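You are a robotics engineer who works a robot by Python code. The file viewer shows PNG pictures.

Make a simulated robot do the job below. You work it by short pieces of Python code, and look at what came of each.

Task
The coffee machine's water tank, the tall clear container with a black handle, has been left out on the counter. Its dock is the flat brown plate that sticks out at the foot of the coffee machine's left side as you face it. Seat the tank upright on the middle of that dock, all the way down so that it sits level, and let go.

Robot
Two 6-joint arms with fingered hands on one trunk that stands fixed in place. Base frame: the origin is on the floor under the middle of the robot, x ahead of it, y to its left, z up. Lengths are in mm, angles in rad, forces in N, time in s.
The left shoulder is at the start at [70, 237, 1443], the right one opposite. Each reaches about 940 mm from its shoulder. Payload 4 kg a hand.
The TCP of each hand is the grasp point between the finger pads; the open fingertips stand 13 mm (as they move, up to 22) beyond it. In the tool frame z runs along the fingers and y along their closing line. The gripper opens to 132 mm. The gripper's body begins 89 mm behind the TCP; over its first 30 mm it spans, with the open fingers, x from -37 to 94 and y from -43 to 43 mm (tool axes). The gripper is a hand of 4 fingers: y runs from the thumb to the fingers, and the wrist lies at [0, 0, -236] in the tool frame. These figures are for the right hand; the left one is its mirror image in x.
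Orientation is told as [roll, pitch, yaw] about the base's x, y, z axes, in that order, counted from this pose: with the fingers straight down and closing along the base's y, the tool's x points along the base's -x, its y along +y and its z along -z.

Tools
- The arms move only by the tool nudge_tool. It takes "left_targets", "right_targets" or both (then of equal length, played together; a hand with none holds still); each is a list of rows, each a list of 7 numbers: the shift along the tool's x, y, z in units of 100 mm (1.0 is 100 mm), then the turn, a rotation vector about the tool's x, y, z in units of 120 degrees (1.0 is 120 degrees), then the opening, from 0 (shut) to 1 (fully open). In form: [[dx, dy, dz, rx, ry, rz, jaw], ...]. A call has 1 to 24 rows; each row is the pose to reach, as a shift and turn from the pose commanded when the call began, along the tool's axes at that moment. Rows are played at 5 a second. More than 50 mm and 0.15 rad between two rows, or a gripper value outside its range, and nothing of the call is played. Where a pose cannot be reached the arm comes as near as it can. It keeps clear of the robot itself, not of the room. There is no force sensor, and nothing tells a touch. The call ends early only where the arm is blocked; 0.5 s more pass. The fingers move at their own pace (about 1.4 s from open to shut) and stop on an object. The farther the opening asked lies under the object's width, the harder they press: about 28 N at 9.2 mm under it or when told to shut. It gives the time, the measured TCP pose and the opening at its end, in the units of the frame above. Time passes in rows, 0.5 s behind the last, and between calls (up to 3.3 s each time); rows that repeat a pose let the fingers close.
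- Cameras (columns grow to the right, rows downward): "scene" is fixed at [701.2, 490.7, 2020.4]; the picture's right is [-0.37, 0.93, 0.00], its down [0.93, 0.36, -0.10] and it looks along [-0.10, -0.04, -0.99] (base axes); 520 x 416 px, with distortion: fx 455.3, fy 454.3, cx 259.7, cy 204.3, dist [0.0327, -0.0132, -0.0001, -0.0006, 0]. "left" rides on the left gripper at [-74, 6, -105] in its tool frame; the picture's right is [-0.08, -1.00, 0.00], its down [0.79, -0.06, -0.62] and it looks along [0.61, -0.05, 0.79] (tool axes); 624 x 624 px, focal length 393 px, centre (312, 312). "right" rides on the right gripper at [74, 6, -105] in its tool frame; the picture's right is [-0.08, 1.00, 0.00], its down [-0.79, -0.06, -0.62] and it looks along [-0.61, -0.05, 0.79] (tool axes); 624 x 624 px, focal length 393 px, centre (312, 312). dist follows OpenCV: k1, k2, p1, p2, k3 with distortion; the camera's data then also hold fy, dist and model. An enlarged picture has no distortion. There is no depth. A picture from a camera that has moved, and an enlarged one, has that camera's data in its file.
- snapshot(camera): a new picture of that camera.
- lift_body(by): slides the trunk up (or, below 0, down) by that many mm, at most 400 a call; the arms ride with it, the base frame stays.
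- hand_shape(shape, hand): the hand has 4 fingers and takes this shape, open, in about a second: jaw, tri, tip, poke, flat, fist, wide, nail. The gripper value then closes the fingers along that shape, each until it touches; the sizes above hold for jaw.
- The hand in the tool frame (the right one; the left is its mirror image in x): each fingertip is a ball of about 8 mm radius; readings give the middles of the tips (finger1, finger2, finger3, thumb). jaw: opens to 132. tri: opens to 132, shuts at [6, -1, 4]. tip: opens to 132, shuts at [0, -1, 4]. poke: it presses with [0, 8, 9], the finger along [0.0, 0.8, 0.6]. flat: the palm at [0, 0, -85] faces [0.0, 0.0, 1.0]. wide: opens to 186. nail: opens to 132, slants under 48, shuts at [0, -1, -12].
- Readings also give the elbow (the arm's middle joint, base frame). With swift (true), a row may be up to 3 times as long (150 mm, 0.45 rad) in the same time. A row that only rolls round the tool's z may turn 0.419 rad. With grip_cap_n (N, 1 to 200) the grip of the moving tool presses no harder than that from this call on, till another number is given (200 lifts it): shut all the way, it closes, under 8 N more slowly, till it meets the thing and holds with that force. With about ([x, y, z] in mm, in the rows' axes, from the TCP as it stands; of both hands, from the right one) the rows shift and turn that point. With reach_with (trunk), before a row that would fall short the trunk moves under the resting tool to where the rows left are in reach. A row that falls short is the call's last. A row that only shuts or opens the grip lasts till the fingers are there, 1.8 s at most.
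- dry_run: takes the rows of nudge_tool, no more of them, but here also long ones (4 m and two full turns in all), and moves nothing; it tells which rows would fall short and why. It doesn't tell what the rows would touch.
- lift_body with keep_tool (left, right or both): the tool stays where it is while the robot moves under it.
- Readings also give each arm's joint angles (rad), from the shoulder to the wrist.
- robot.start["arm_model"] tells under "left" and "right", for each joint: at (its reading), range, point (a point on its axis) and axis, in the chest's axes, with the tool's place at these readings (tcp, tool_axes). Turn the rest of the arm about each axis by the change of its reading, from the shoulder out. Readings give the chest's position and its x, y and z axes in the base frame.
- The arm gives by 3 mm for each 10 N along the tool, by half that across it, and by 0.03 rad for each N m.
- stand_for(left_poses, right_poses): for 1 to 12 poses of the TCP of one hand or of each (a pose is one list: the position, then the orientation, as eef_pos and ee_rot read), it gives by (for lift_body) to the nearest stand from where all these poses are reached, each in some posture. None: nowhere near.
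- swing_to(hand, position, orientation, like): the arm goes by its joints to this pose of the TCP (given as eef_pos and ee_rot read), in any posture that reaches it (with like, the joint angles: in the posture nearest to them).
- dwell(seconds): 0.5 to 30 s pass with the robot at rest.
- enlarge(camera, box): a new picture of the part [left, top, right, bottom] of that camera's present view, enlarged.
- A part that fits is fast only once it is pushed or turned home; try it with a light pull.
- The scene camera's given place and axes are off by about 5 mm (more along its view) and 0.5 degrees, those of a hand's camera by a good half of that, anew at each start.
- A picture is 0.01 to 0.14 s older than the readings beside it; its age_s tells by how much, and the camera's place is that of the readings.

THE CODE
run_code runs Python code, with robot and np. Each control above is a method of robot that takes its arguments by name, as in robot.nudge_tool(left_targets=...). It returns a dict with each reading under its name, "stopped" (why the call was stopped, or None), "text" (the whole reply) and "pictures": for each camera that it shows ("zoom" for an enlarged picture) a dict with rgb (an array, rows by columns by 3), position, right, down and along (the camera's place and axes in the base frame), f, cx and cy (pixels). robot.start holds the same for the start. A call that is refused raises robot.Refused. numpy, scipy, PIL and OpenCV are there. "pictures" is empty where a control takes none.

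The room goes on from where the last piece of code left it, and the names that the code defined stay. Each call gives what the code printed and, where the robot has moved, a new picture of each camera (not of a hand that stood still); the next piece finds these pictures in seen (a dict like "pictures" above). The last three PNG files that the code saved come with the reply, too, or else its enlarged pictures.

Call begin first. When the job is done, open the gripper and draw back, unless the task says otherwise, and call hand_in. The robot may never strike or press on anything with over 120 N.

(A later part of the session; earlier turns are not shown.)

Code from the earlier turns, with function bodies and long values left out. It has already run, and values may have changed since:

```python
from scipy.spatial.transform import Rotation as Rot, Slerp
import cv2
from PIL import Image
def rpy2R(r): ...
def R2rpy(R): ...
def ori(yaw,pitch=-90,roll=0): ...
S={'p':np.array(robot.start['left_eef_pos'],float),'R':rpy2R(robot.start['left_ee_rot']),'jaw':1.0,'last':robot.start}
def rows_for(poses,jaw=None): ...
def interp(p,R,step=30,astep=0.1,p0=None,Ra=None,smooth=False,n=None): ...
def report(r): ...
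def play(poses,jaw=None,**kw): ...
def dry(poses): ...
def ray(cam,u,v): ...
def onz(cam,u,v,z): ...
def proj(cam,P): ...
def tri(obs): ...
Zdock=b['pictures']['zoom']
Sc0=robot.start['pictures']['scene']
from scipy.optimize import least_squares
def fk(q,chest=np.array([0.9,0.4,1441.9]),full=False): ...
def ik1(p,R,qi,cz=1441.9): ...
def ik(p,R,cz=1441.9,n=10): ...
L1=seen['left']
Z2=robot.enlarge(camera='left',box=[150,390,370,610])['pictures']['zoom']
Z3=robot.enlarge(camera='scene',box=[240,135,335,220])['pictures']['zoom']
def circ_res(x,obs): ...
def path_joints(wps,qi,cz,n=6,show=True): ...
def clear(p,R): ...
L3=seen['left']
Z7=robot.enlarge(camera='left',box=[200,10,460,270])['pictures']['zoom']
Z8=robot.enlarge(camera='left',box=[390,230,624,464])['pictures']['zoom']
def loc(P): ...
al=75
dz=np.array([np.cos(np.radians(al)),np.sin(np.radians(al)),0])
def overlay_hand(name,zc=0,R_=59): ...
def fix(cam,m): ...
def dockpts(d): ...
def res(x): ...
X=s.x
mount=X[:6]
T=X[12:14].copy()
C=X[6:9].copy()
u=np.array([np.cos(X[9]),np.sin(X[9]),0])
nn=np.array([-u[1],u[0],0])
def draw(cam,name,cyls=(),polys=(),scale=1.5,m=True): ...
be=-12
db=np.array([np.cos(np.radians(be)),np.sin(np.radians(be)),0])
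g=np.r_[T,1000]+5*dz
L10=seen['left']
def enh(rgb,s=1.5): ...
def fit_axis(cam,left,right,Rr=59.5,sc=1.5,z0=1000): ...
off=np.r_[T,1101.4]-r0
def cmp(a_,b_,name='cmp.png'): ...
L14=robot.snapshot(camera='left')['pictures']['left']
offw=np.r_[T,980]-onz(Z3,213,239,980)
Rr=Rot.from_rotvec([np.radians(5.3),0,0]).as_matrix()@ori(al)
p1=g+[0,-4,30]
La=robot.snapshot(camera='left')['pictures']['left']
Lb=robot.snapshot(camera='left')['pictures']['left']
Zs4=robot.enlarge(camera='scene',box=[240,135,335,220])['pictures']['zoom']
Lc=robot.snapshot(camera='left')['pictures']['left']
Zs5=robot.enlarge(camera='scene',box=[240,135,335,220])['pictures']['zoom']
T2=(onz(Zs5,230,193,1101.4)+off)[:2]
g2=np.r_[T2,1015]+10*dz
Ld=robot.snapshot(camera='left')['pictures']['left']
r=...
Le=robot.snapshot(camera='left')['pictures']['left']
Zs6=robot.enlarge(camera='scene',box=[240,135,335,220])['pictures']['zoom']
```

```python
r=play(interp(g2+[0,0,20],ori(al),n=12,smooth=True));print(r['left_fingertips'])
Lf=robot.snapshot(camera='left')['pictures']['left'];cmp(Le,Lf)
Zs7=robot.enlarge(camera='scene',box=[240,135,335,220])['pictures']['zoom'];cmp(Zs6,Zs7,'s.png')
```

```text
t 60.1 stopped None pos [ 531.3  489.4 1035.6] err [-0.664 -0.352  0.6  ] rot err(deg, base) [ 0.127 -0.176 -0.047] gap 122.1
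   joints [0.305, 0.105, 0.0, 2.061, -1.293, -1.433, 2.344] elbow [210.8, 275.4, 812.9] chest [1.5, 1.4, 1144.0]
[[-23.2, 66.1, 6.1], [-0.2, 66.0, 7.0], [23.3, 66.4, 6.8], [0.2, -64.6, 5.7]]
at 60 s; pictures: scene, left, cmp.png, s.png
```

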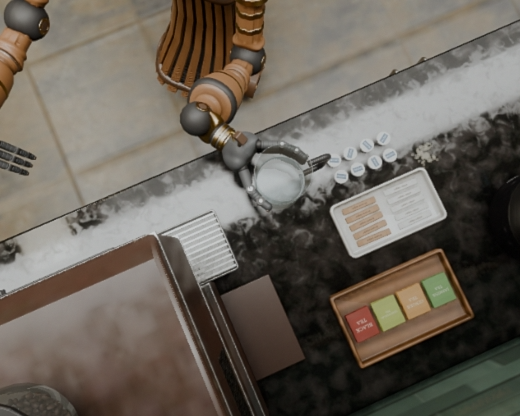

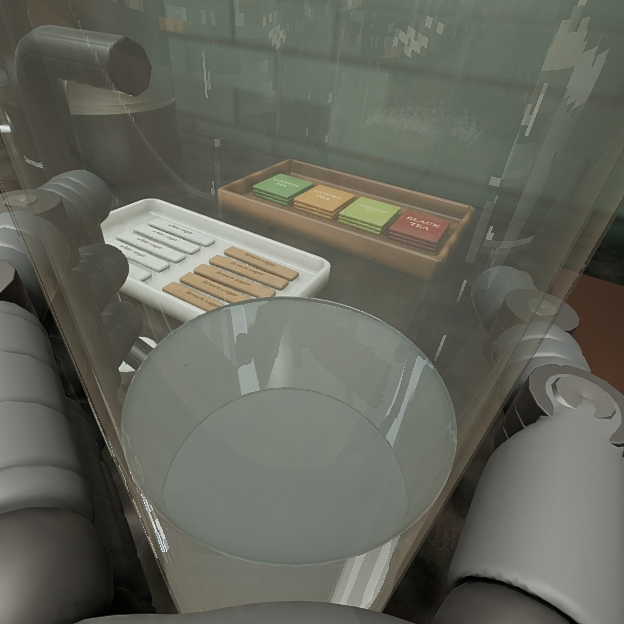

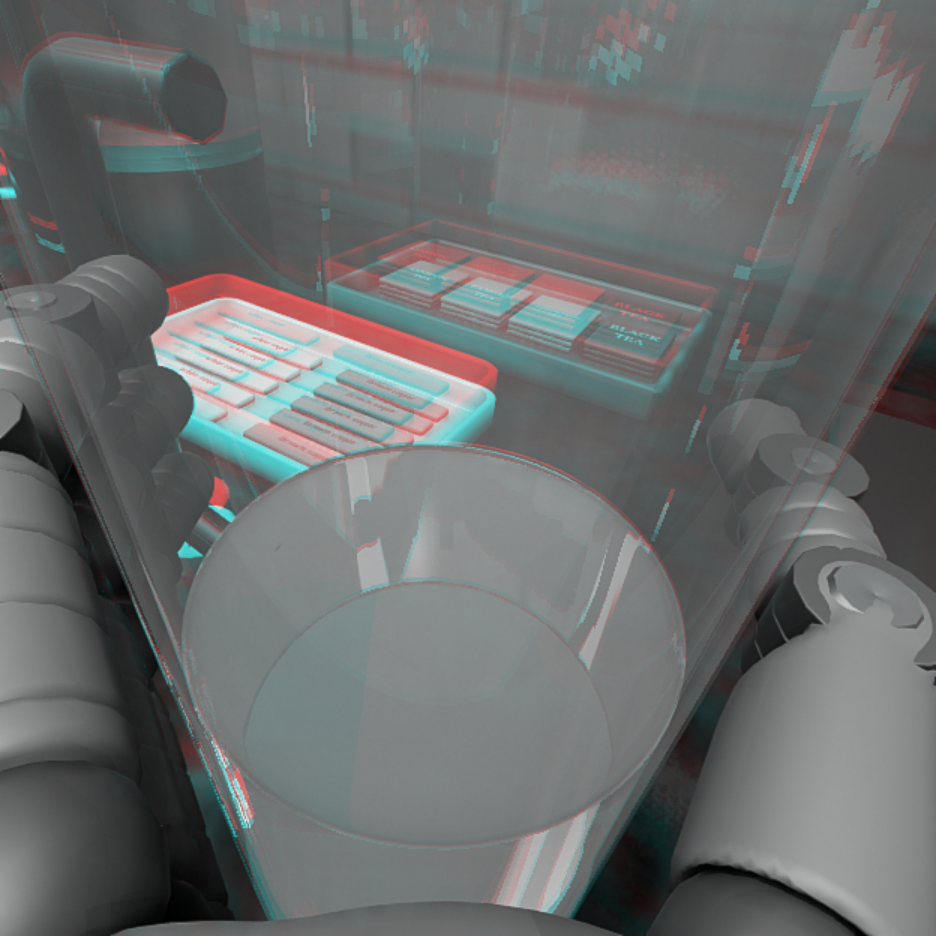

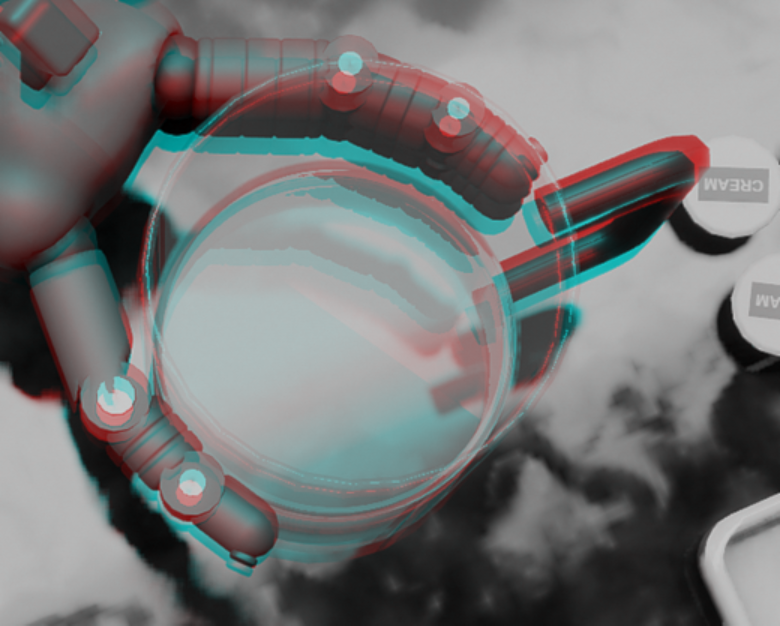

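```python
w=onz(Zs7,225.7,231.7,1000)+offw;rr=onz(Zs7,241,182.3,1121)+off
ax=(rr-w)/np.linalg.norm(rr-w);print('water',w,'rim',rr,'axis',ax,np.degrees(np.arccos(ax[2])))
print('water in tool',S['R'].T@(w-S['p']),'rim in tool',S['R'].T@(rr-S['p']))
c_=fix(Lf,mount);s=least_squares(lambda x:circ_res([x[0],x[1],x[2],56.3],[(c_,[(122,425),(290,297),(456,440),(290,565)])]),[529,481,1000]);print('hand cam water',s.x,s.fun,S['R'].T@(s.x-S['p']))
E1,E2=onz(Sc0,0,243,881)+off,onz(Sc0,520,8,881)+off;print('edge',E1@u,E2@u)
edge=min(E1@u,E2@u)
def carry(pa,ya,pb,yb,n):
    ts=np.arange(1,n+1)/n;ts=3*ts**2-2*ts**3;out=[]
    for t in ts:
        y=ya+(yb-ya)*t;R=ori(y);out.append((np.array(pa)+(np.array(pb)-np.array(pa))*t+R[:,2]*9,R))
    return out
A=np.r_[g2[:2]-9*dz[:2],1075];B=np.r_[C[:2],1075]+nn*50-u*10
poses=carry(A,al,B,be,46)
q=np.array(S['last']['left_joint angles'])
for i,(p,R) in enumerate(poses):
    qp=q;q,e=ik1(p,R,q,1144)
    if i%5==0:
        pts=fk(q,np.array([0.9,0.4,1144]),True)[2];F=np.linspace(pts[3],pts[5],15)
        cl=np.hypot(np.maximum(edge-F@u,0),np.maximum(F[:,2]-881,0)).min()
        print(i,p.round(),q,round(e,1),'step',np.abs(q-qp).max().round(2),'forearm axis to counter',cl.round())
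```

```text
water [ 528.883  481.986 1000.   ] rim [ 527.084  483.021 1121.   ] axis [-0.015  0.009  1.   ] 0.9826254642269078
water in tool [35.     0.966 -8.298] rim in tool [-86.      2.972  -7.764]
hand cam water [ 525.891  480.423 1000.583] [ 0.257 -0.175  0.25  -0.337] [ 34.417   3.452 -10.582]
edge 567.4822010631301 526.4330452757133
0 [ 532.  490. 1075.] [ 0.389  0.114  0.     2.085 -1.264 -1.463  2.235] 0.0 step 0.11 forearm axis to counter 110.0
5 [ 546.  495. 1075.] [ 0.384  0.16   0.     2.089 -1.171 -1.442  2.238] 0.0 step 0.03 forearm axis to counter 104.0
10 [ 575.  506. 1075.] [ 0.371  0.277  0.     2.09  -0.961 -1.396  2.261] 0.0 step 0.05 forearm axis to counter 89.0
15 [ 615.  520. 1075.] [ 0.352  0.462  0.     2.062 -0.667 -1.299  2.328] 0.0 step 0.06 forearm axis to counter 68.0
20 [ 662.  537. 1075.] [ 0.335  0.671  0.     1.976 -0.358 -1.09   2.408] 0.0 step 0.06 forearm axis to counter 56.0
25 [ 709.  554. 1075.] [ 0.356  0.814  0.     1.808 -0.051 -0.768  2.358] 0.0 step 0.07 forearm axis to counter 62.0
30 [ 754.  569. 1075.] [ 0.46   0.84   0.     1.562  0.48  -0.481  1.89 ] 0.0 step 0.14 forearm axis to counter 68.0
35 [ 791.  583. 1075.] [ 0.638  0.796  0.     1.262  1.273 -0.482  1.028] 0.0 step 0.15 forearm axis to counter 81.0
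40 [ 816.  592. 1075.] [ 0.828  0.746  0.     0.968  1.615 -0.657  0.563] 0.0 step 0.06 forearm axis to counter 109.0
45 [ 825.  595. 1075.] [ 0.924  0.725  0.     0.821  1.681 -0.744  0.421] 0.0 step 0.01 forearm axis to counter 127.0
at 60 s; pictures: none, as the robot has not moved
```

```python
print([round(onz(fix(L1,mount),*q,881)@u) for q in [(88,247),(335,149),(624,38)]],[round(onz(fix(L3,mount),*q,881)@u) for q in [(150,574),(430,612)]])
edge=566
dockp=np.r_[C[:2],1025]+9*db
for cz in (1144,1180):
    q=np.array(S['last']['left_joint angles']);cl=[];Q=[];Es=[]
    for p,R in poses+interp(dockp,ori(be),p0=poses[-1][0],Ra=ori(be),n=5)+interp(dockp-db*130,ori(be),p0=dockp,Ra=ori(be),n=5):
        q,e=ik1(p,R,q,cz);Q.append(q);Es.append(e)
        pts=fk(q,np.array([0.9,0.4,cz]),True)[2];F=np.linspace(pts[3],pts[5],15)
        cl.append(np.hypot(np.maximum(edge-F@u,0),np.maximum(F[:,2]-881,0)).min())
    Q=np.array(Q);print(cz,'min clear',min(cl),np.argmin(cl),'err',max(Es),'min q5',np.abs(Q[:,5]).min(),'at dock',Q[50],np.round(cl[45:]))
```

```text
[560, 557, 557] [561, 562]
1144 min clear 85.45271455657965 22 err 1.91561792343147e-11 min q5 0.43908602903475746 at dock [ 1.046  0.603  0.     0.54   1.756 -0.725  0.139] [128. 128. 130. 132. 136. 143. 114.  98.  90.  90.  95.]
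1180 min clear 106.42275401161152 22 err 2.3729559414284966e-11 min q5 0.36828019037459925 at dock [ 1.069  0.586  0.     0.401  1.869 -0.744 -0.039] [154. 155. 158. 162. 154. 144. 142. 124. 115. 112. 116.]
at 60 s; pictures: none, as the robot has not moved
```

```python
r=robot.lift_body(by=20);S['p']=S['p']+[0,0,20];report(r)
r=play(interp(g2+[0,0,60],ori(al),n=6,smooth=True))
M_=(A+B)/2;ym=(al+be)/2
poses=carry(A,al,M_,ym,24)
r=dry(poses)
if 'fall short' not in r['text']:
    r=play(poses);print(r['left_fingertips'])
    Lg=robot.snapshot(camera='left')['pictures']['left'];cmp(Lf,Lg)
```

```text
t 61.1 stopped None pos [ 531.2  490.8 1055.4] err [-0.764  1.048  0.4  ] rot err(deg, base) [ 0.07  -0.076 -0.047] gap 122.1
   joints [0.312, 0.105, 0.0, 2.065, -1.292, -1.435, 2.334] elbow [210.5, 272.4, 833.0] chest [3.3, 1.1, 1161.8]
t 62.5 stopped None pos [ 530.7  488.8 1074.5] err [-1.264 -0.952 -0.5  ] rot err(deg, base) [ 0.163 -0.221 -0.104] gap 122.4
   joints [0.353, 0.105, 0.0, 2.079, -1.283, -1.449, 2.279] elbow [224.5, 274.0, 836.0] chest [1.1, 1.5, 1161.4]
every row is in reach
left fingertips at the last pose, as now bent (base frame): [[652.0, 603.0, 1098.0], [652.0, 603.0, 1075.0], [652.0, 603.0, 1052.0], [720.0, 490.0, 1076.0]]
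t 67.9 stopped None pos [ 680.   542.6 1074.5] err [-0.719 -1.014 -0.5  ] rot err(deg, base) [-0.083  0.137  0.013] gap 122.5
   joints [0.302, 0.735, 0.0, 1.916, -0.271, -0.948, 2.447] elbow [180.6, 478.4, 917.1] chest [1.5, 1.8, 1161.4]
[[-22.3, 66.2, 6.4], [-0.4, 64.5, 6.3], [22.8, 64.9, 7.1], [0.0, -66.1, 6.1]]
at 68 s; pictures: scene, right, left, cmp.png
```

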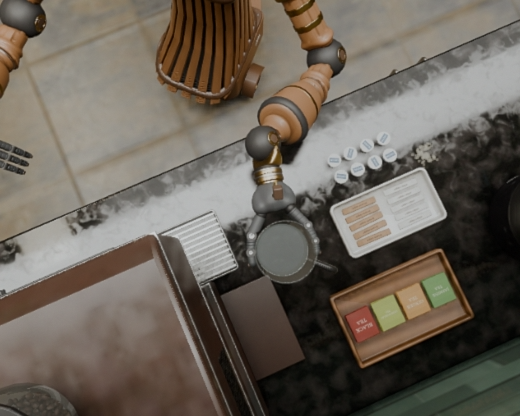

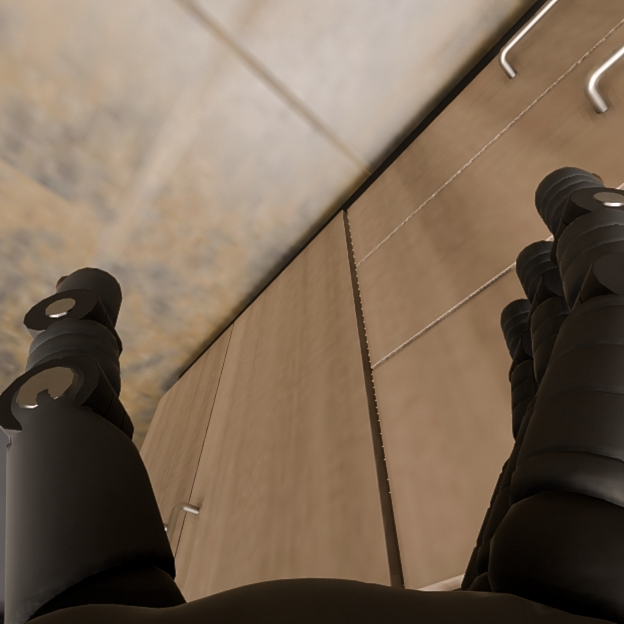

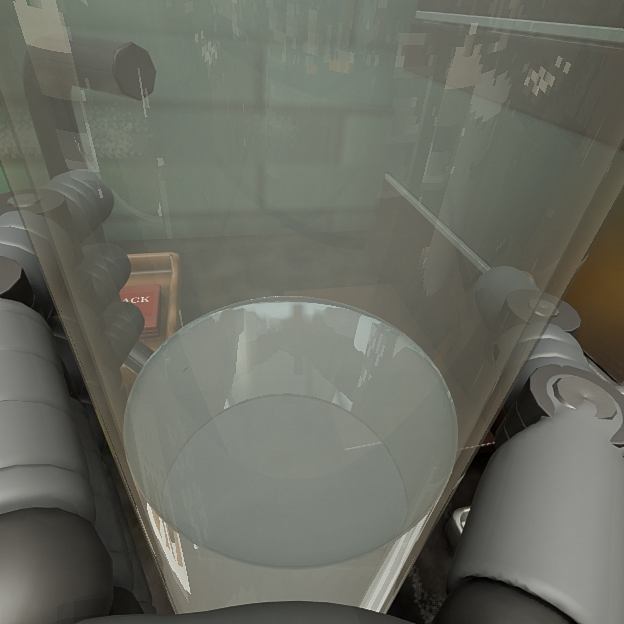

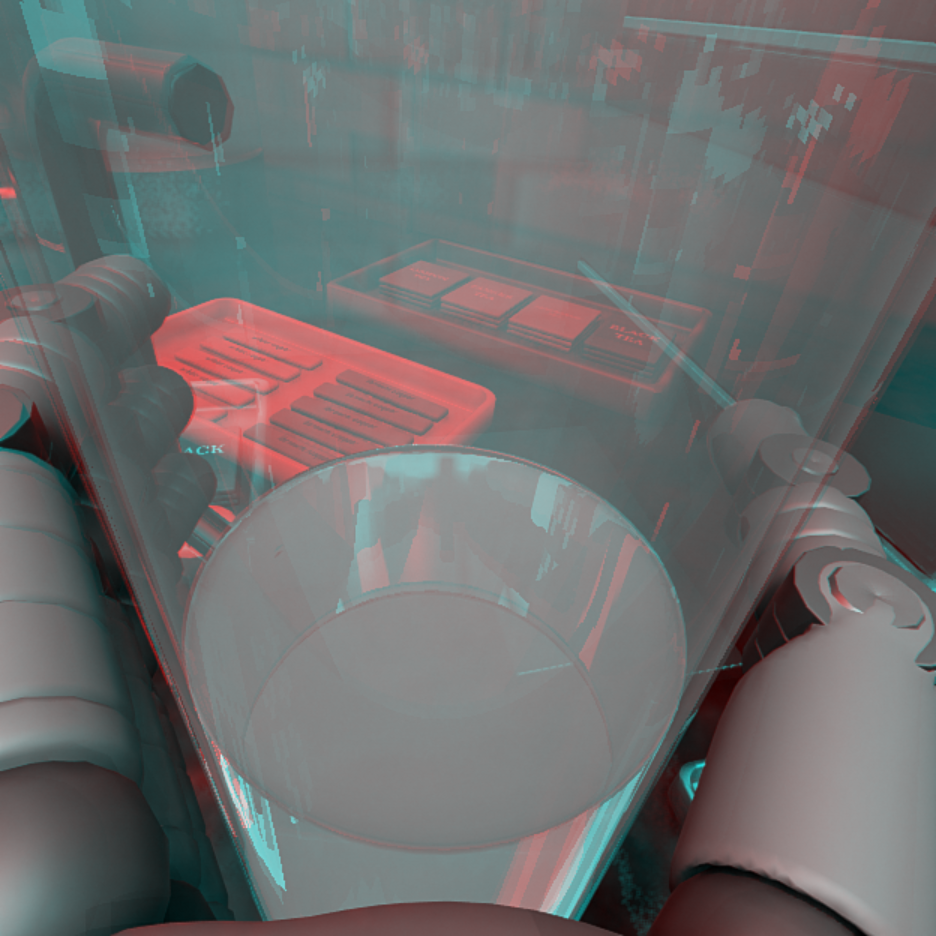

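```python
poses=carry(M_,ym,B,be,24)
r=dry(poses)
if 'fall short' not in r['text']:
    r=play(poses);print(r['left_fingertips'])
    Lh=robot.snapshot(camera='left')['pictures']['left'];cmp(Lg,Lh)
    Zs8=robot.enlarge(camera='scene',box=[195,255,345,385])['pictures']['zoom'];Image.fromarray(enh(Zs8['rgb'],2)).save('s.png')
```

```text
every row is in reach
left fingertips at the last pose, as now bent (base frame): [[845.0, 658.0, 1099.0], [845.0, 657.0, 1076.0], [845.0, 657.0, 1053.0], [817.0, 529.0, 1076.0]]
t 73.2 stopped None pos [ 824.4  593.7 1075.7] err [-0.86  -1.193  0.7  ] rot err(deg, base) [-0.086  0.057  0.082] gap 122.0
   joints [0.887, 0.724, 0.0, 0.834, 1.714, -0.723, 0.398] elbow [297.2, 474.9, 1015.4] chest [1.4, 0.9, 1161.5]
[[-23.1, 65.3, 6.8], [-0.4, 64.5, 6.3], [22.8, 64.9, 7.1], [0.0, -66.1, 6.1]]
at 73 s; pictures: scene, left, cmp.png, s.png
```

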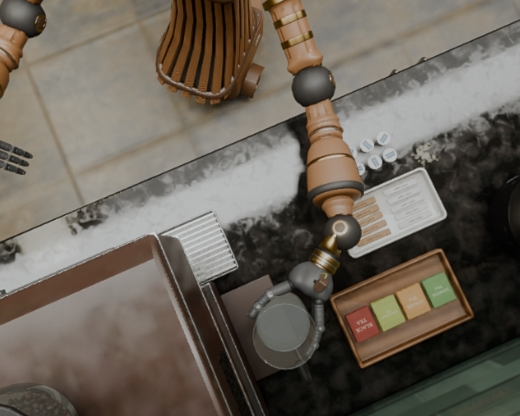

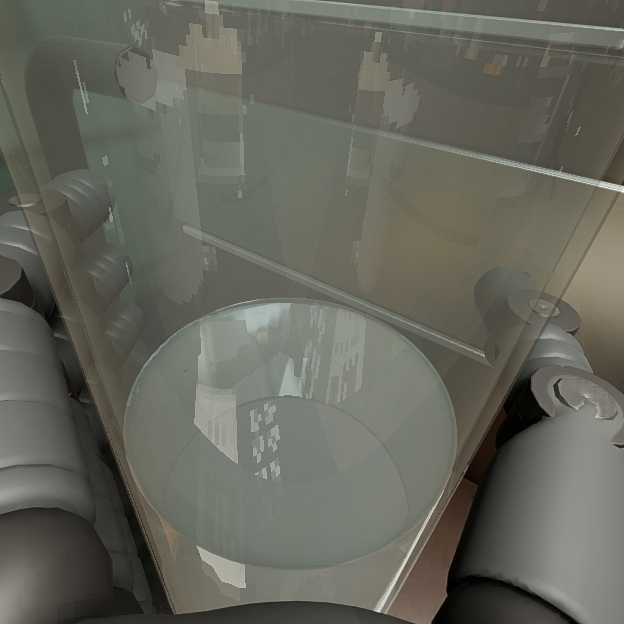

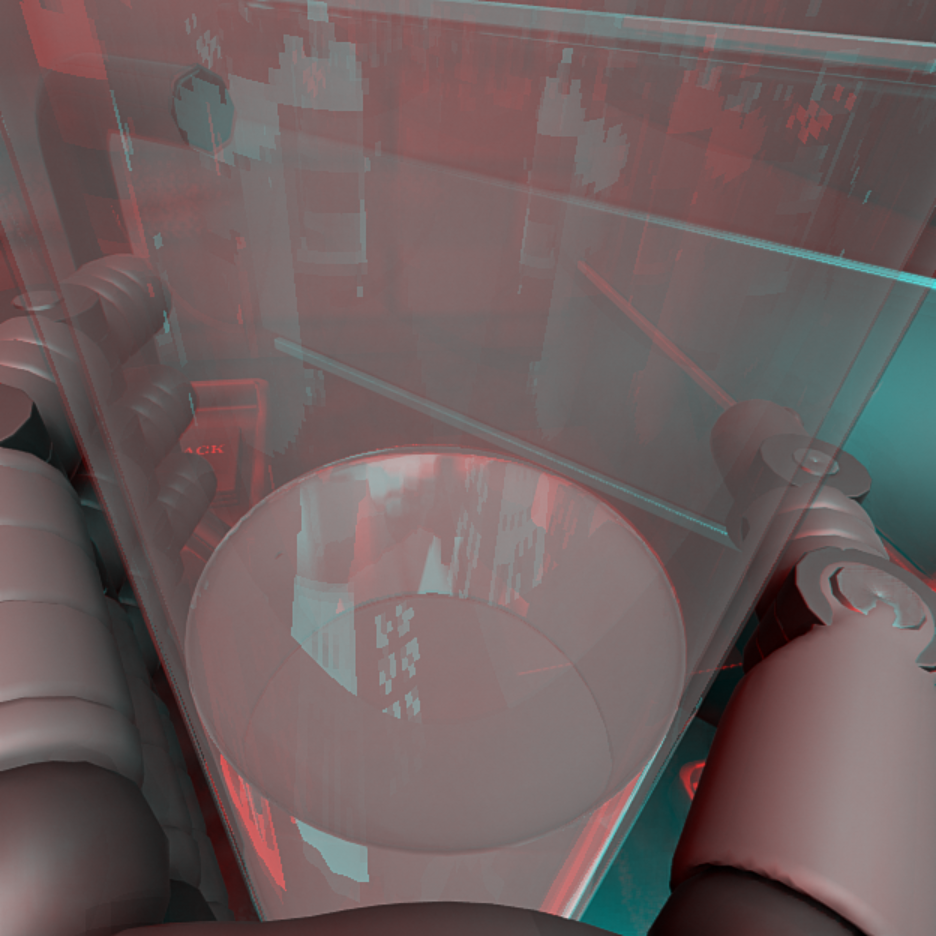

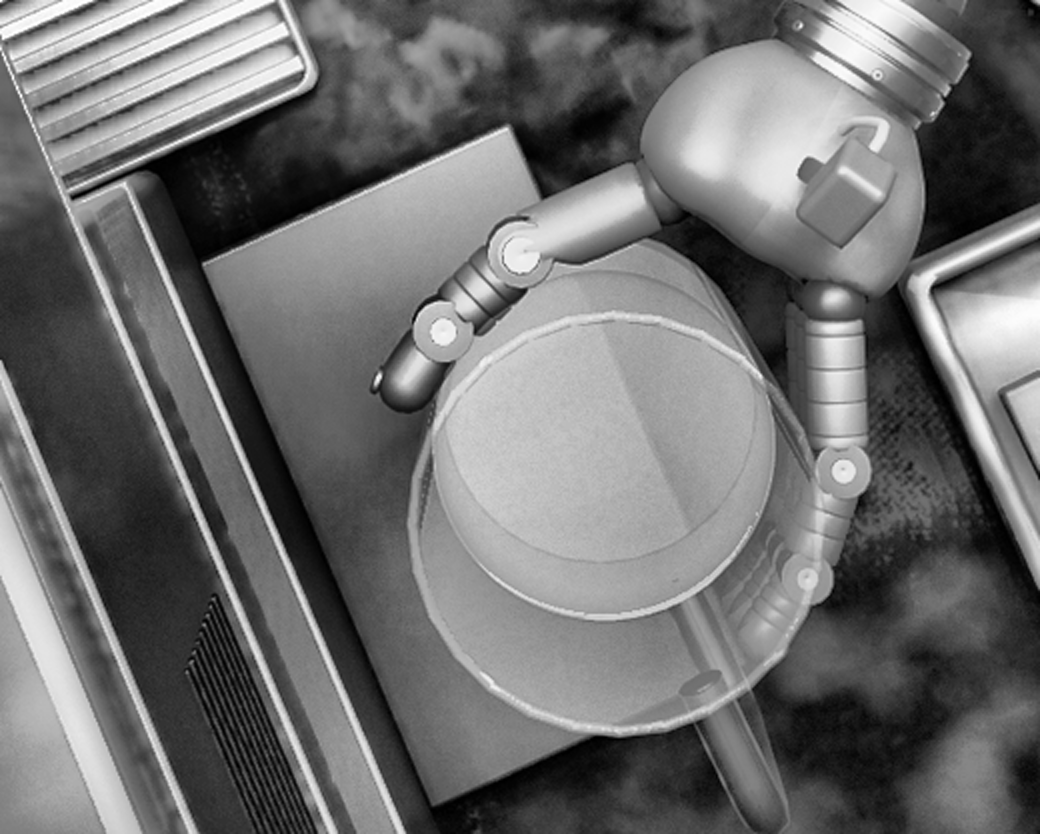

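```python
DPk=dockpts(X[6:12])
known=[(Zs8,204/2,263/2,DPk['FI']),(Zs8,510/2,126/2,DPk['FO']),(Zs8,432/2,806/2,DPk['BI']),(Zdock,375,331,DPk['BO']),(Z3,222.5,194.5,np.r_[T,1101.4]),(Z3,213,239,np.r_[T,980]),(Z3,337,141,np.array([486.86,515.83,1071.86]))]
def rs(m):
    out=list(m[:3]/[5,5,9])+list(m[3:]/0.009)
    for cam,a_,b_,P in known:
        o,d=ray(fix(cam,m),a_,b_);out+=list(np.cross(P-o,d)/0.7)
    return out
s=least_squares(rs,np.zeros(6));ms=s.x;print(ms[:3],np.degrees(ms[3:]),np.round(s.fun,1))
def loc(P): d=np.array(P)-C; return np.array([d@u,d@nn,d[2]])
c_=fix(Zs8,ms)
rr=onz(c_,616/2,525/2,1160);w=onz(c_,605/2,445.5/2,1039)
ax=(rr-w)/np.linalg.norm(rr-w);print('rim',loc(rr),'water',loc(w),'axis',ax,np.degrees(np.arccos(ax[2])),'in tool',S['R'].T@ax)
pm=np.array(S['last']['left_eef_pos']);print('water in tool',S['R'].T@(w-pm))
c2=fix(Lh,mount);s=least_squares(lambda x:circ_res([x[0],x[1],x[2],56.3],[(c2,[(124,432),(290,298),(457,440),(290,569)])]),[816,596,1040]);print('hand cam water',loc(s.x),s.fun,S['R'].T@(s.x-pm))
draw(Zs8,'x.png') if False else None
im=cv2.cvtColor(enh(Zs8['rgb'],2),cv2.COLOR_GRAY2RGB);th=np.linspace(0,2*np.pi,73)
for cc,R_,col in ((rr,60,(255,0,0)),(w,56.3,(0,255,0)),(w-ax*99,59,(0,128,255))):
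    for q in proj(c_,cc+np.c_[R_*np.cos(th),R_*np.sin(th),0*th])*2: cv2.circle(im,(int(round(q[0])),int(round(q[1]))),1,col,-1)
Image.fromarray(im).save('s.png');Image.fromarray(enh(Lh['rgb'])).save('a.png')
```

```text
[ 3.12   0.417 -5.774] [0.366 0.296 0.319] [ 0.6  0.1 -0.6  0.7  0.6  0.6  1.2 -0.7  0.2 -0.7 -1.4 -0.1 -0.5  0.7 -0.1 -0.4  0.2 -0.  -0.1 -0.4  0.   1.7  0.5 -0.3 -1.4  1.2  0.3]
rim [ -6.114  44.439 269.181] water [ -8.747  49.531 148.181] axis [ 0.045 -0.015  0.999] 2.71218367690106 in tool [-0.999 -0.005  0.047]
water in tool [36.7    2.137 -7.327]
hand cam water [ -9.732  51.644 149.559] [ 0.098 -0.064  0.093 -0.127] [35.322  2.472 -9.635]
at 73 s; pictures: s.png, a.png
```

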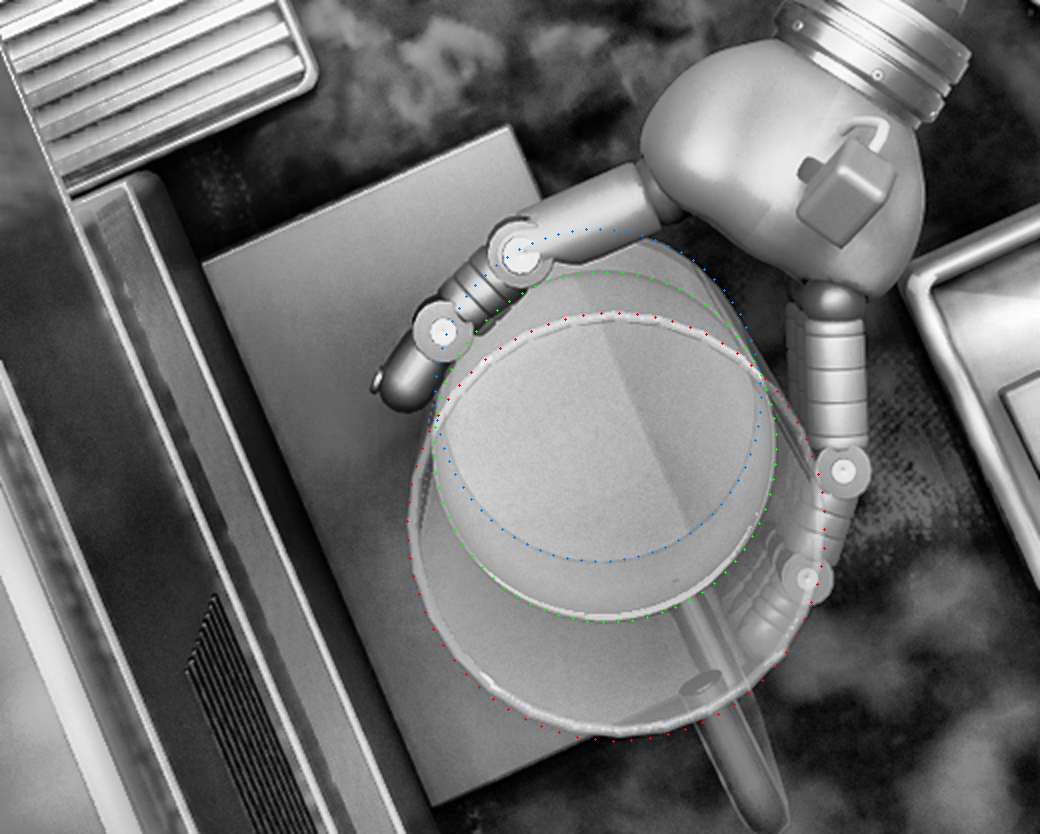

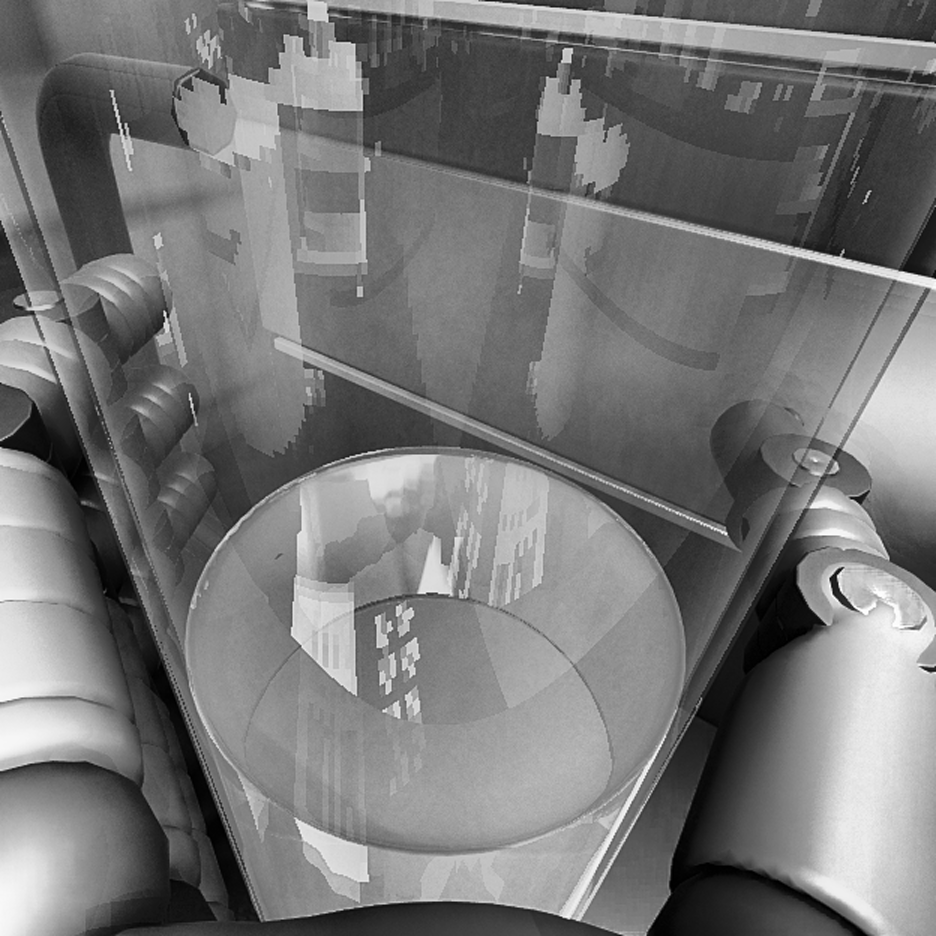

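```python
x,e=fit_axis(Lh,[(0,125),(60,300),(130,510),(190,705),(258,915)],[(925,290),(820,485),(755,600),(690,715),(583,915)],z0=1040);print(x,e,S['R'].T@np.r_[x[2:],1],loc([x[0],x[1],1040]))
x,e=fit_axis(L10,[(75,250),(130,440),(190,620),(265,840)],[(936,260),(860,385),(760,555),(680,705),(575,885)],z0=1000);print('upright ref',x,e,ori(al).T@np.r_[x[2:],1])
print('trim rear',loc(tri([(fix(L3,mount),485,124),(fix(Z7,mount),141,390),(fix(Lh,mount),277/1.5,344/1.5)])[0]),'trim front',loc(tri([(fix(Z2,mount),58,381),(fix(Z8,mount),246,420)])[0]))
print('trim from scene',loc(onz(c_,130/2,182/2,992)),loc(onz(c_,400/2,825/2,992)))
print('thumb nail',loc(onz(c_,372/2,382/2,1076)),'tank axis there',loc(w+ax*37))
tilt=2.2
bt=np.array([135.5,2.4,-12.3])
def place_pose(b,h,dn=0,du=0):
    R=ori(b,-90-tilt);return C+nn*dn+u*du+[0,0,h]-R@bt,R
for b in (-12,-15,-17,-20):
    p,R=place_pose(b,0,1)
    for cz in (1161,1120):
        q,e=ik1(p,R,np.array(S['last']['left_joint angles']),cz)
        print(b,cz,p,q,round(e,1),'thumb n',[round(loc(p+R@t)[1]-11,1) for t in ([0,-66,6],[0,-74,5],[0,-80,3],[0,-88,-4])])
```

```text
[817.647 596.596   0.036  -0.024] [ 0.2 -0.  -0.3  0.1  0.  -0.  -0.2  0.   0.3 -0.1] [-1.    -0.016  0.04 ] [ -9.273  49.042 149.181]
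upright ref [530.872 480.222   0.009  -0.01 ] [-0.5  0.3  0.3 -0.2 -0.3  0.1  0.5 -0.3  0. ] [-1.    -0.011 -0.007]
trim rear [186.38  -68.557 101.376] trim front [-151.507  -68.407  102.394]
trim from scene [-149.37   -65.909  101.181] [ 85.949 -65.763 101.181]
thumb nail [-62.193  -9.881 185.181] tank axis there [ -7.943  47.975 185.139]
-12 1161 [ 864.486  565.177 1026.692] [ 1.019  0.597  0.     0.515  1.88  -0.721  0.021] 0.0 thumb n [np.float64(-58.5), np.float64(-62.0), np.float64(-63.6), np.float64(-62.2)]
-12 1120 [ 864.486  565.177 1026.692] [ 1.024  0.615  0.     0.622  1.759 -0.709  0.191] 0.0 thumb n [np.float64(-58.5), np.float64(-62.0), np.float64(-63.6), np.float64(-62.2)]
-15 1161 [ 864.278  564.846 1026.692] [ 1.145  0.595  0.     0.301  1.909 -0.833 -0.112] 0.0 thumb n [np.float64(-55.8), np.float64(-58.9), np.float64(-60.2), np.float64(-58.2)]
-15 1120 [ 864.278  564.846 1026.692] [ 1.1    0.615  0.     0.491  1.799 -0.798  0.094] 0.0 thumb n [np.float64(-55.8), np.float64(-58.9), np.float64(-60.2), np.float64(-58.2)]
-17 1161 [ 864.129  564.631 1026.692] [ 1.218  0.596  0.     0.178  1.907 -0.886 -0.177] 3.4 thumb n [np.float64(-53.9), np.float64(-56.8), np.float64(-57.9), np.float64(-55.5)]
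-17 1120 [ 864.129  564.631 1026.692] [ 1.186  0.612  0.     0.347  1.817 -0.868  0.001] 0.0 thumb n [np.float64(-53.9), np.float64(-56.8), np.float64(-57.9), np.float64(-55.5)]
-20 1161 [ 863.892  564.319 1026.692] [ 1.221  0.602  0.     0.178  1.89  -0.92  -0.161] 10.1 thumb n [np.float64(-51.0), np.float64(-53.5), np.float64(-54.3), np.float64(-51.4)]
-20 1120 [ 863.892  564.319 1026.692] [ 1.287  0.612  0.     0.178  1.816 -0.938 -0.093] 5.0 thumb n [np.float64(-51.0), np.float64(-53.5), np.float64(-54.3), np.float64(-51.4)]
at 73 s; pictures: none, as the robot has not moved
```

```python
tilt=2.4;be=-14
r=robot.lift_body(by=-20);S['p']=S['p']+[0,0,-20];report(r)
p,R=place_pose(be,15,15)
poses=interp(p,R,n=14,smooth=True)
r=dry(poses)
if 'fall short' not in r['text']:
    r=play(poses);print(r['left_fingertips'])
    Li=robot.snapshot(camera='left')['pictures']['left'];cmp(Lh,Li)
def scene_check(h,dn=0,du=0,box=[205,270,325,375],name='s.png'):
    Z=robot.enlarge(camera='scene',box=box)['pictures']['zoom'];c=fix(Z,ms)
    im=cv2.cvtColor(enh(Z['rgb'],2),cv2.COLOR_GRAY2RGB);th=np.linspace(0,2*np.pi,49)
    b0=C+nn*dn+u*du+[0,0,h]
    for cc,R_,col in ((b0+[0,0,220],60,(255,0,0)),(b0+[0,0,99],56.3,(0,255,0)),(b0,58.5,(0,128,255))):
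        for q in proj(c,cc+np.c_[R_*np.cos(th),R_*np.sin(th),0*th])*2: cv2.circle(im,(int(round(q[0])),int(round(q[1]))),2,col,-1)
    for q in proj(c,np.array(list(DPk.values())))*2: cv2.circle(im,(int(round(q[0])),int(round(q[1]))),3,(255,255,0),-1)
    Image.fromarray(im).save(name);return Z
Zs9=scene_check(15,15)
```

```text
t 74.1 stopped None pos [ 823.7  593.4 1055.8] err [-1.56  -1.493  0.8  ] rot err(deg, base) [-0.045 -0.008  0.254] gap 122.6
   joints [0.888, 0.724, 0.0, 0.831, 1.717, -0.723, 0.393] elbow [298.6, 474.8, 996.7] chest [1.1, 0.9, 1143.7]
every row is in reach
left fingertips at the last pose, as now bent (base frame): [[875.0, 636.0, 1065.0], [876.0, 636.0, 1042.0], [877.0, 636.0, 1019.0], [843.0, 509.0, 1042.0]]
t 77.4 stopped None pos [ 852.6  573.4 1042.5] err [-1.434 -1.614  0.785] rot err(deg, base) [0.028 0.235 0.248] gap 122.6
   joints [1.014, 0.641, 0.0, 0.602, 1.817, -0.764, 0.148] elbow [331.6, 451.2, 1019.5] chest [2.4, 1.5, 1142.9]
[[-23.1, 65.3, 6.8], [-0.4, 64.5, 6.3], [22.8, 64.9, 7.1], [0.0, -66.1, 6.1]]
at 77 s; pictures: scene, right, left, cmp.png, s.png
```

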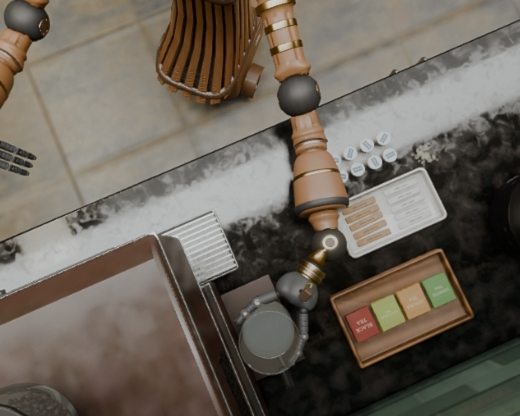

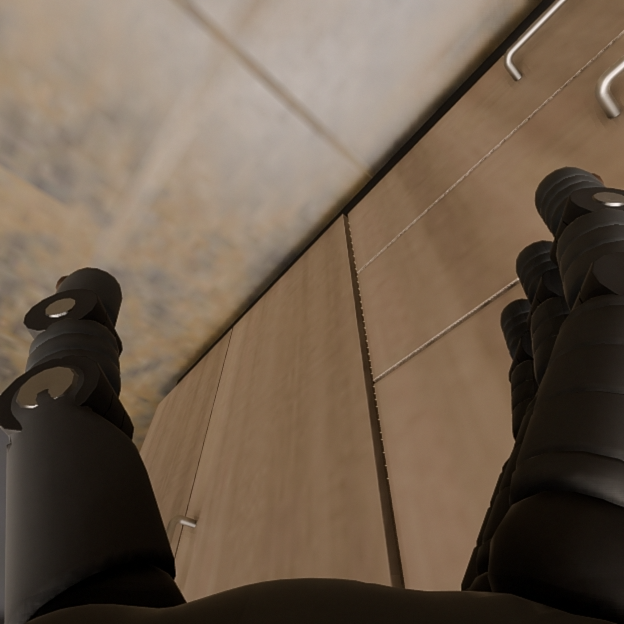

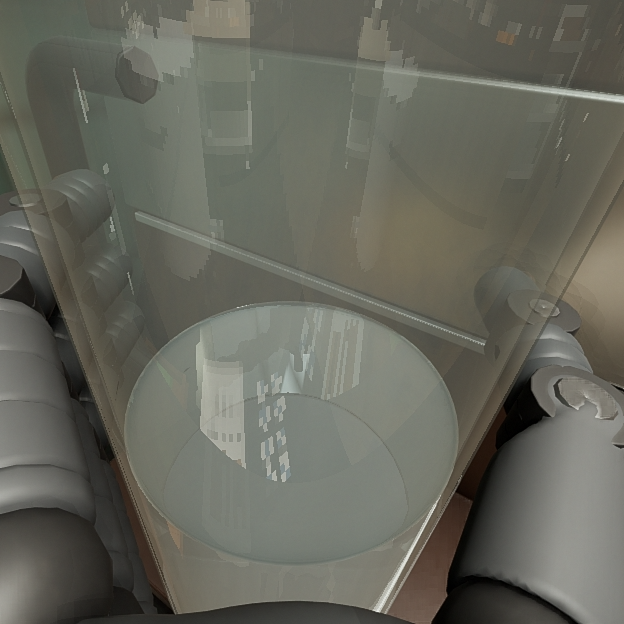

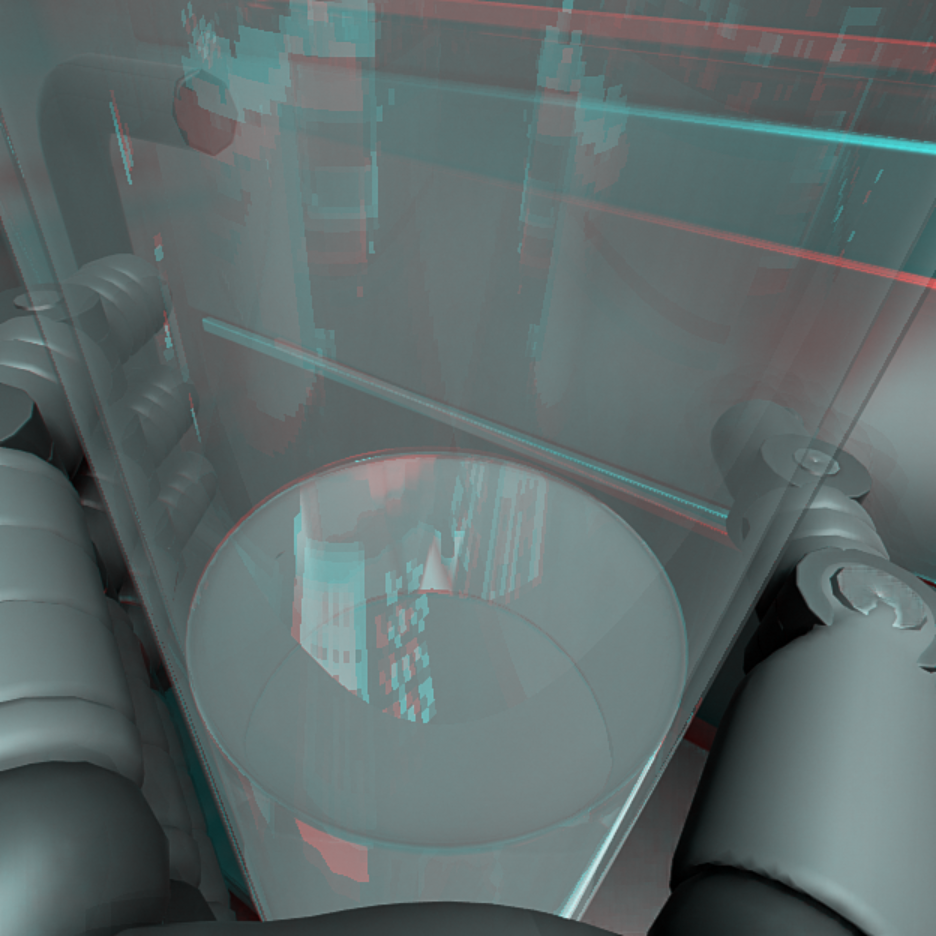

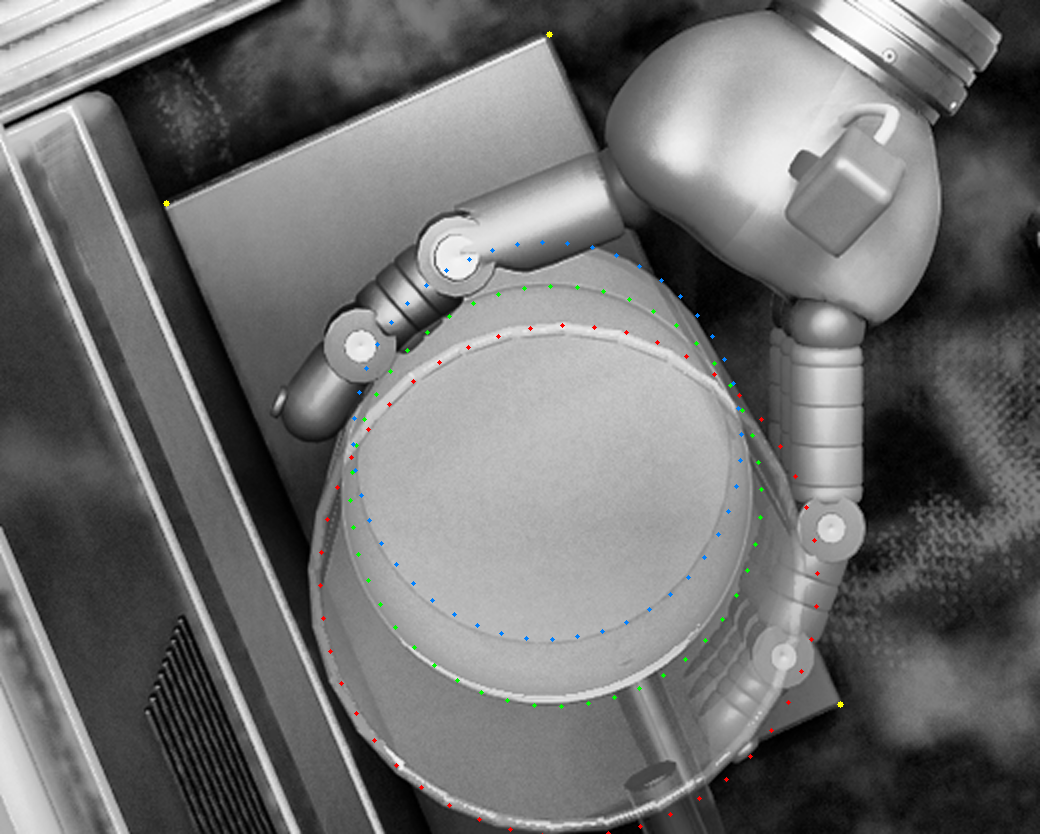

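```python
p,R=place_pose(be,6,3.2,1)
r=play(interp(p,R,n=10,smooth=True));print(r['left_fingertips'])
Lj=robot.snapshot(camera='left')['pictures']['left'];cmp(Li,Lj)
Zs10=scene_check(6,0,box=[195,275,325,385])
```

```text
t 80.0 stopped None pos [ 861.1  567.2 1032.9] err [-1.951 -0.136  0.185] rot err(deg, base) [ 0.001  0.183 -0.038] gap 122.5
   joints [1.04, 0.618, 0.0, 0.546, 1.829, -0.763, 0.094] elbow [338.8, 444.7, 1023.4] chest [2.6, 1.5, 1142.9]
[[-23.1, 65.3, 6.8], [0.1, 64.3, 6.9], [22.8, 64.9, 7.1], [0.0, -66.1, 6.1]]
at 80 s; pictures: scene, left, cmp.png, s.png
```

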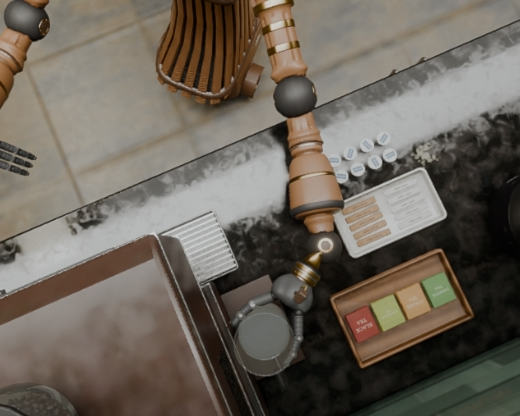

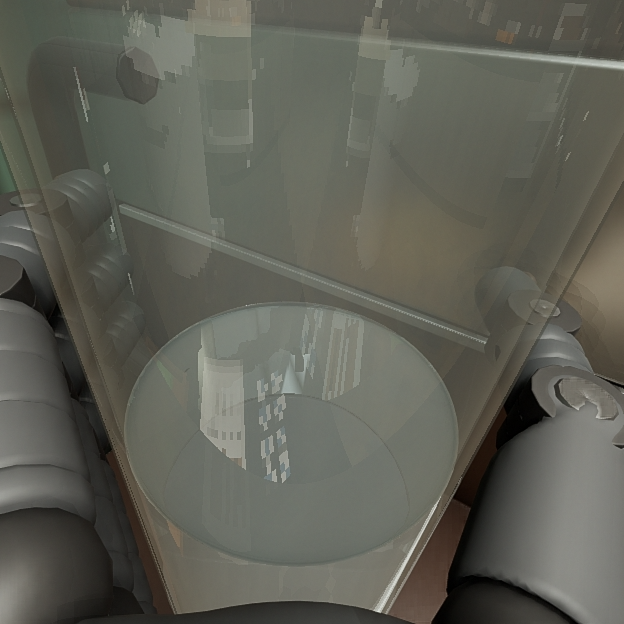

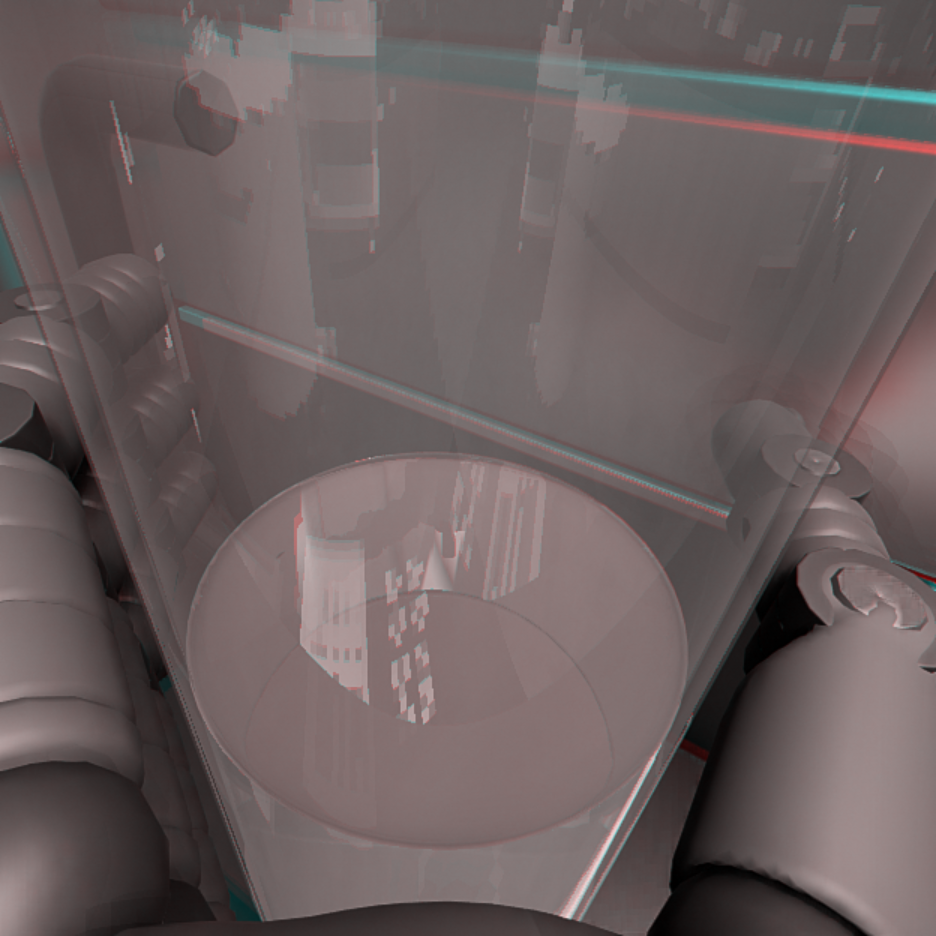

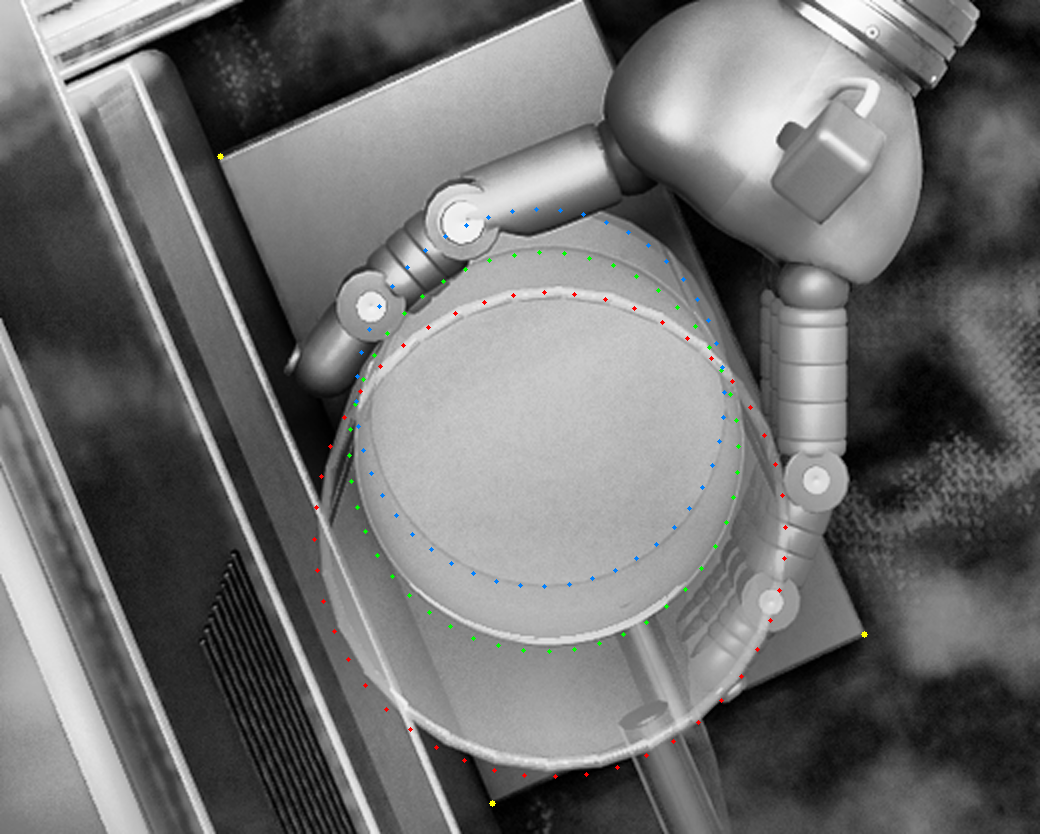

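```python
p,R=place_pose(be,0.5,2.6,1.5)
r=play(interp(p,R,n=6))
Lk=robot.snapshot(camera='left')['pictures']['left'];cmp(Lj,Lk,'a.png')
p,R=place_pose(be,-2.5,2.6,1.5)
r=play(interp(p,R,n=4));print(r['left_fingertips'])
Ll=robot.snapshot(camera='left')['pictures']['left'];cmp(Lk,Ll,'b.png')
def shift(a_,b_,box):
    f=lambda L:cv2.cvtColor(L['rgb'],cv2.COLOR_RGB2GRAY)[box[1]:box[3],box[0]:box[2]].astype(np.float32)
    A_,B_=f(a_),f(b_);A_=cv2.GaussianBlur(A_,(0,0),1)-cv2.GaussianBlur(A_,(0,0),6);B_=cv2.GaussianBlur(B_,(0,0),1)-cv2.GaussianBlur(B_,(0,0),6)
    W=np.eye(2,3,dtype=np.float32)
    try: cc,W=cv2.findTransformECC(A_,B_,W,cv2.MOTION_TRANSLATION);return W[:,2].round(2),round(cc,2)
    except Exception as e: return None
for a_,b_ in ((Lj,Lk),(Lk,Ll)): print('handle',shift(a_,b_,(22,30,125,115)),'water edge',shift(a_,b_,(200,535,380,580)))
Zs11=scene_check(0,0,box=[195,275,325,385])
```

```text
t 81.5 stopped None pos [ 863.   567.7 1029.7] err [-0.828  0.438  2.485] rot err(deg, base) [-0.034  0.073  0.133] gap 122.5
   joints [1.051, 0.613, 0.0, 0.52, 1.845, -0.766, 0.066] elbow [340.5, 444.5, 1024.2] chest [2.2, 1.4, 1143.0]
t 82.4 stopped None pos [ 862.   567.5 1029.4] err [-1.828  0.238  5.185] rot err(deg, base) [-0.125  0.04   0.189] gap 122.5
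   joints [1.049, 0.613, 0.0, 0.517, 1.847, -0.766, 0.065] elbow [340.5, 444.5, 1024.2] chest [2.1, 2.0, 1143.2]
[[-23.1, 65.3, 6.8], [0.1, 64.3, 6.9], [22.8, 64.9, 7.1], [0.0, -66.1, 6.1]]
handle (array([-0.33, -0.36], dtype=float32), 0.99) water edge (array([-0.11, -0.25], dtype=float32), 0.98)
handle (array([-0.55, -0.09], dtype=float32), 0.97) water edge (array([ 0.64, -1.33], dtype=float32), 0.96)
at 82 s; pictures: scene, left, a.png, b.png, s.png
```

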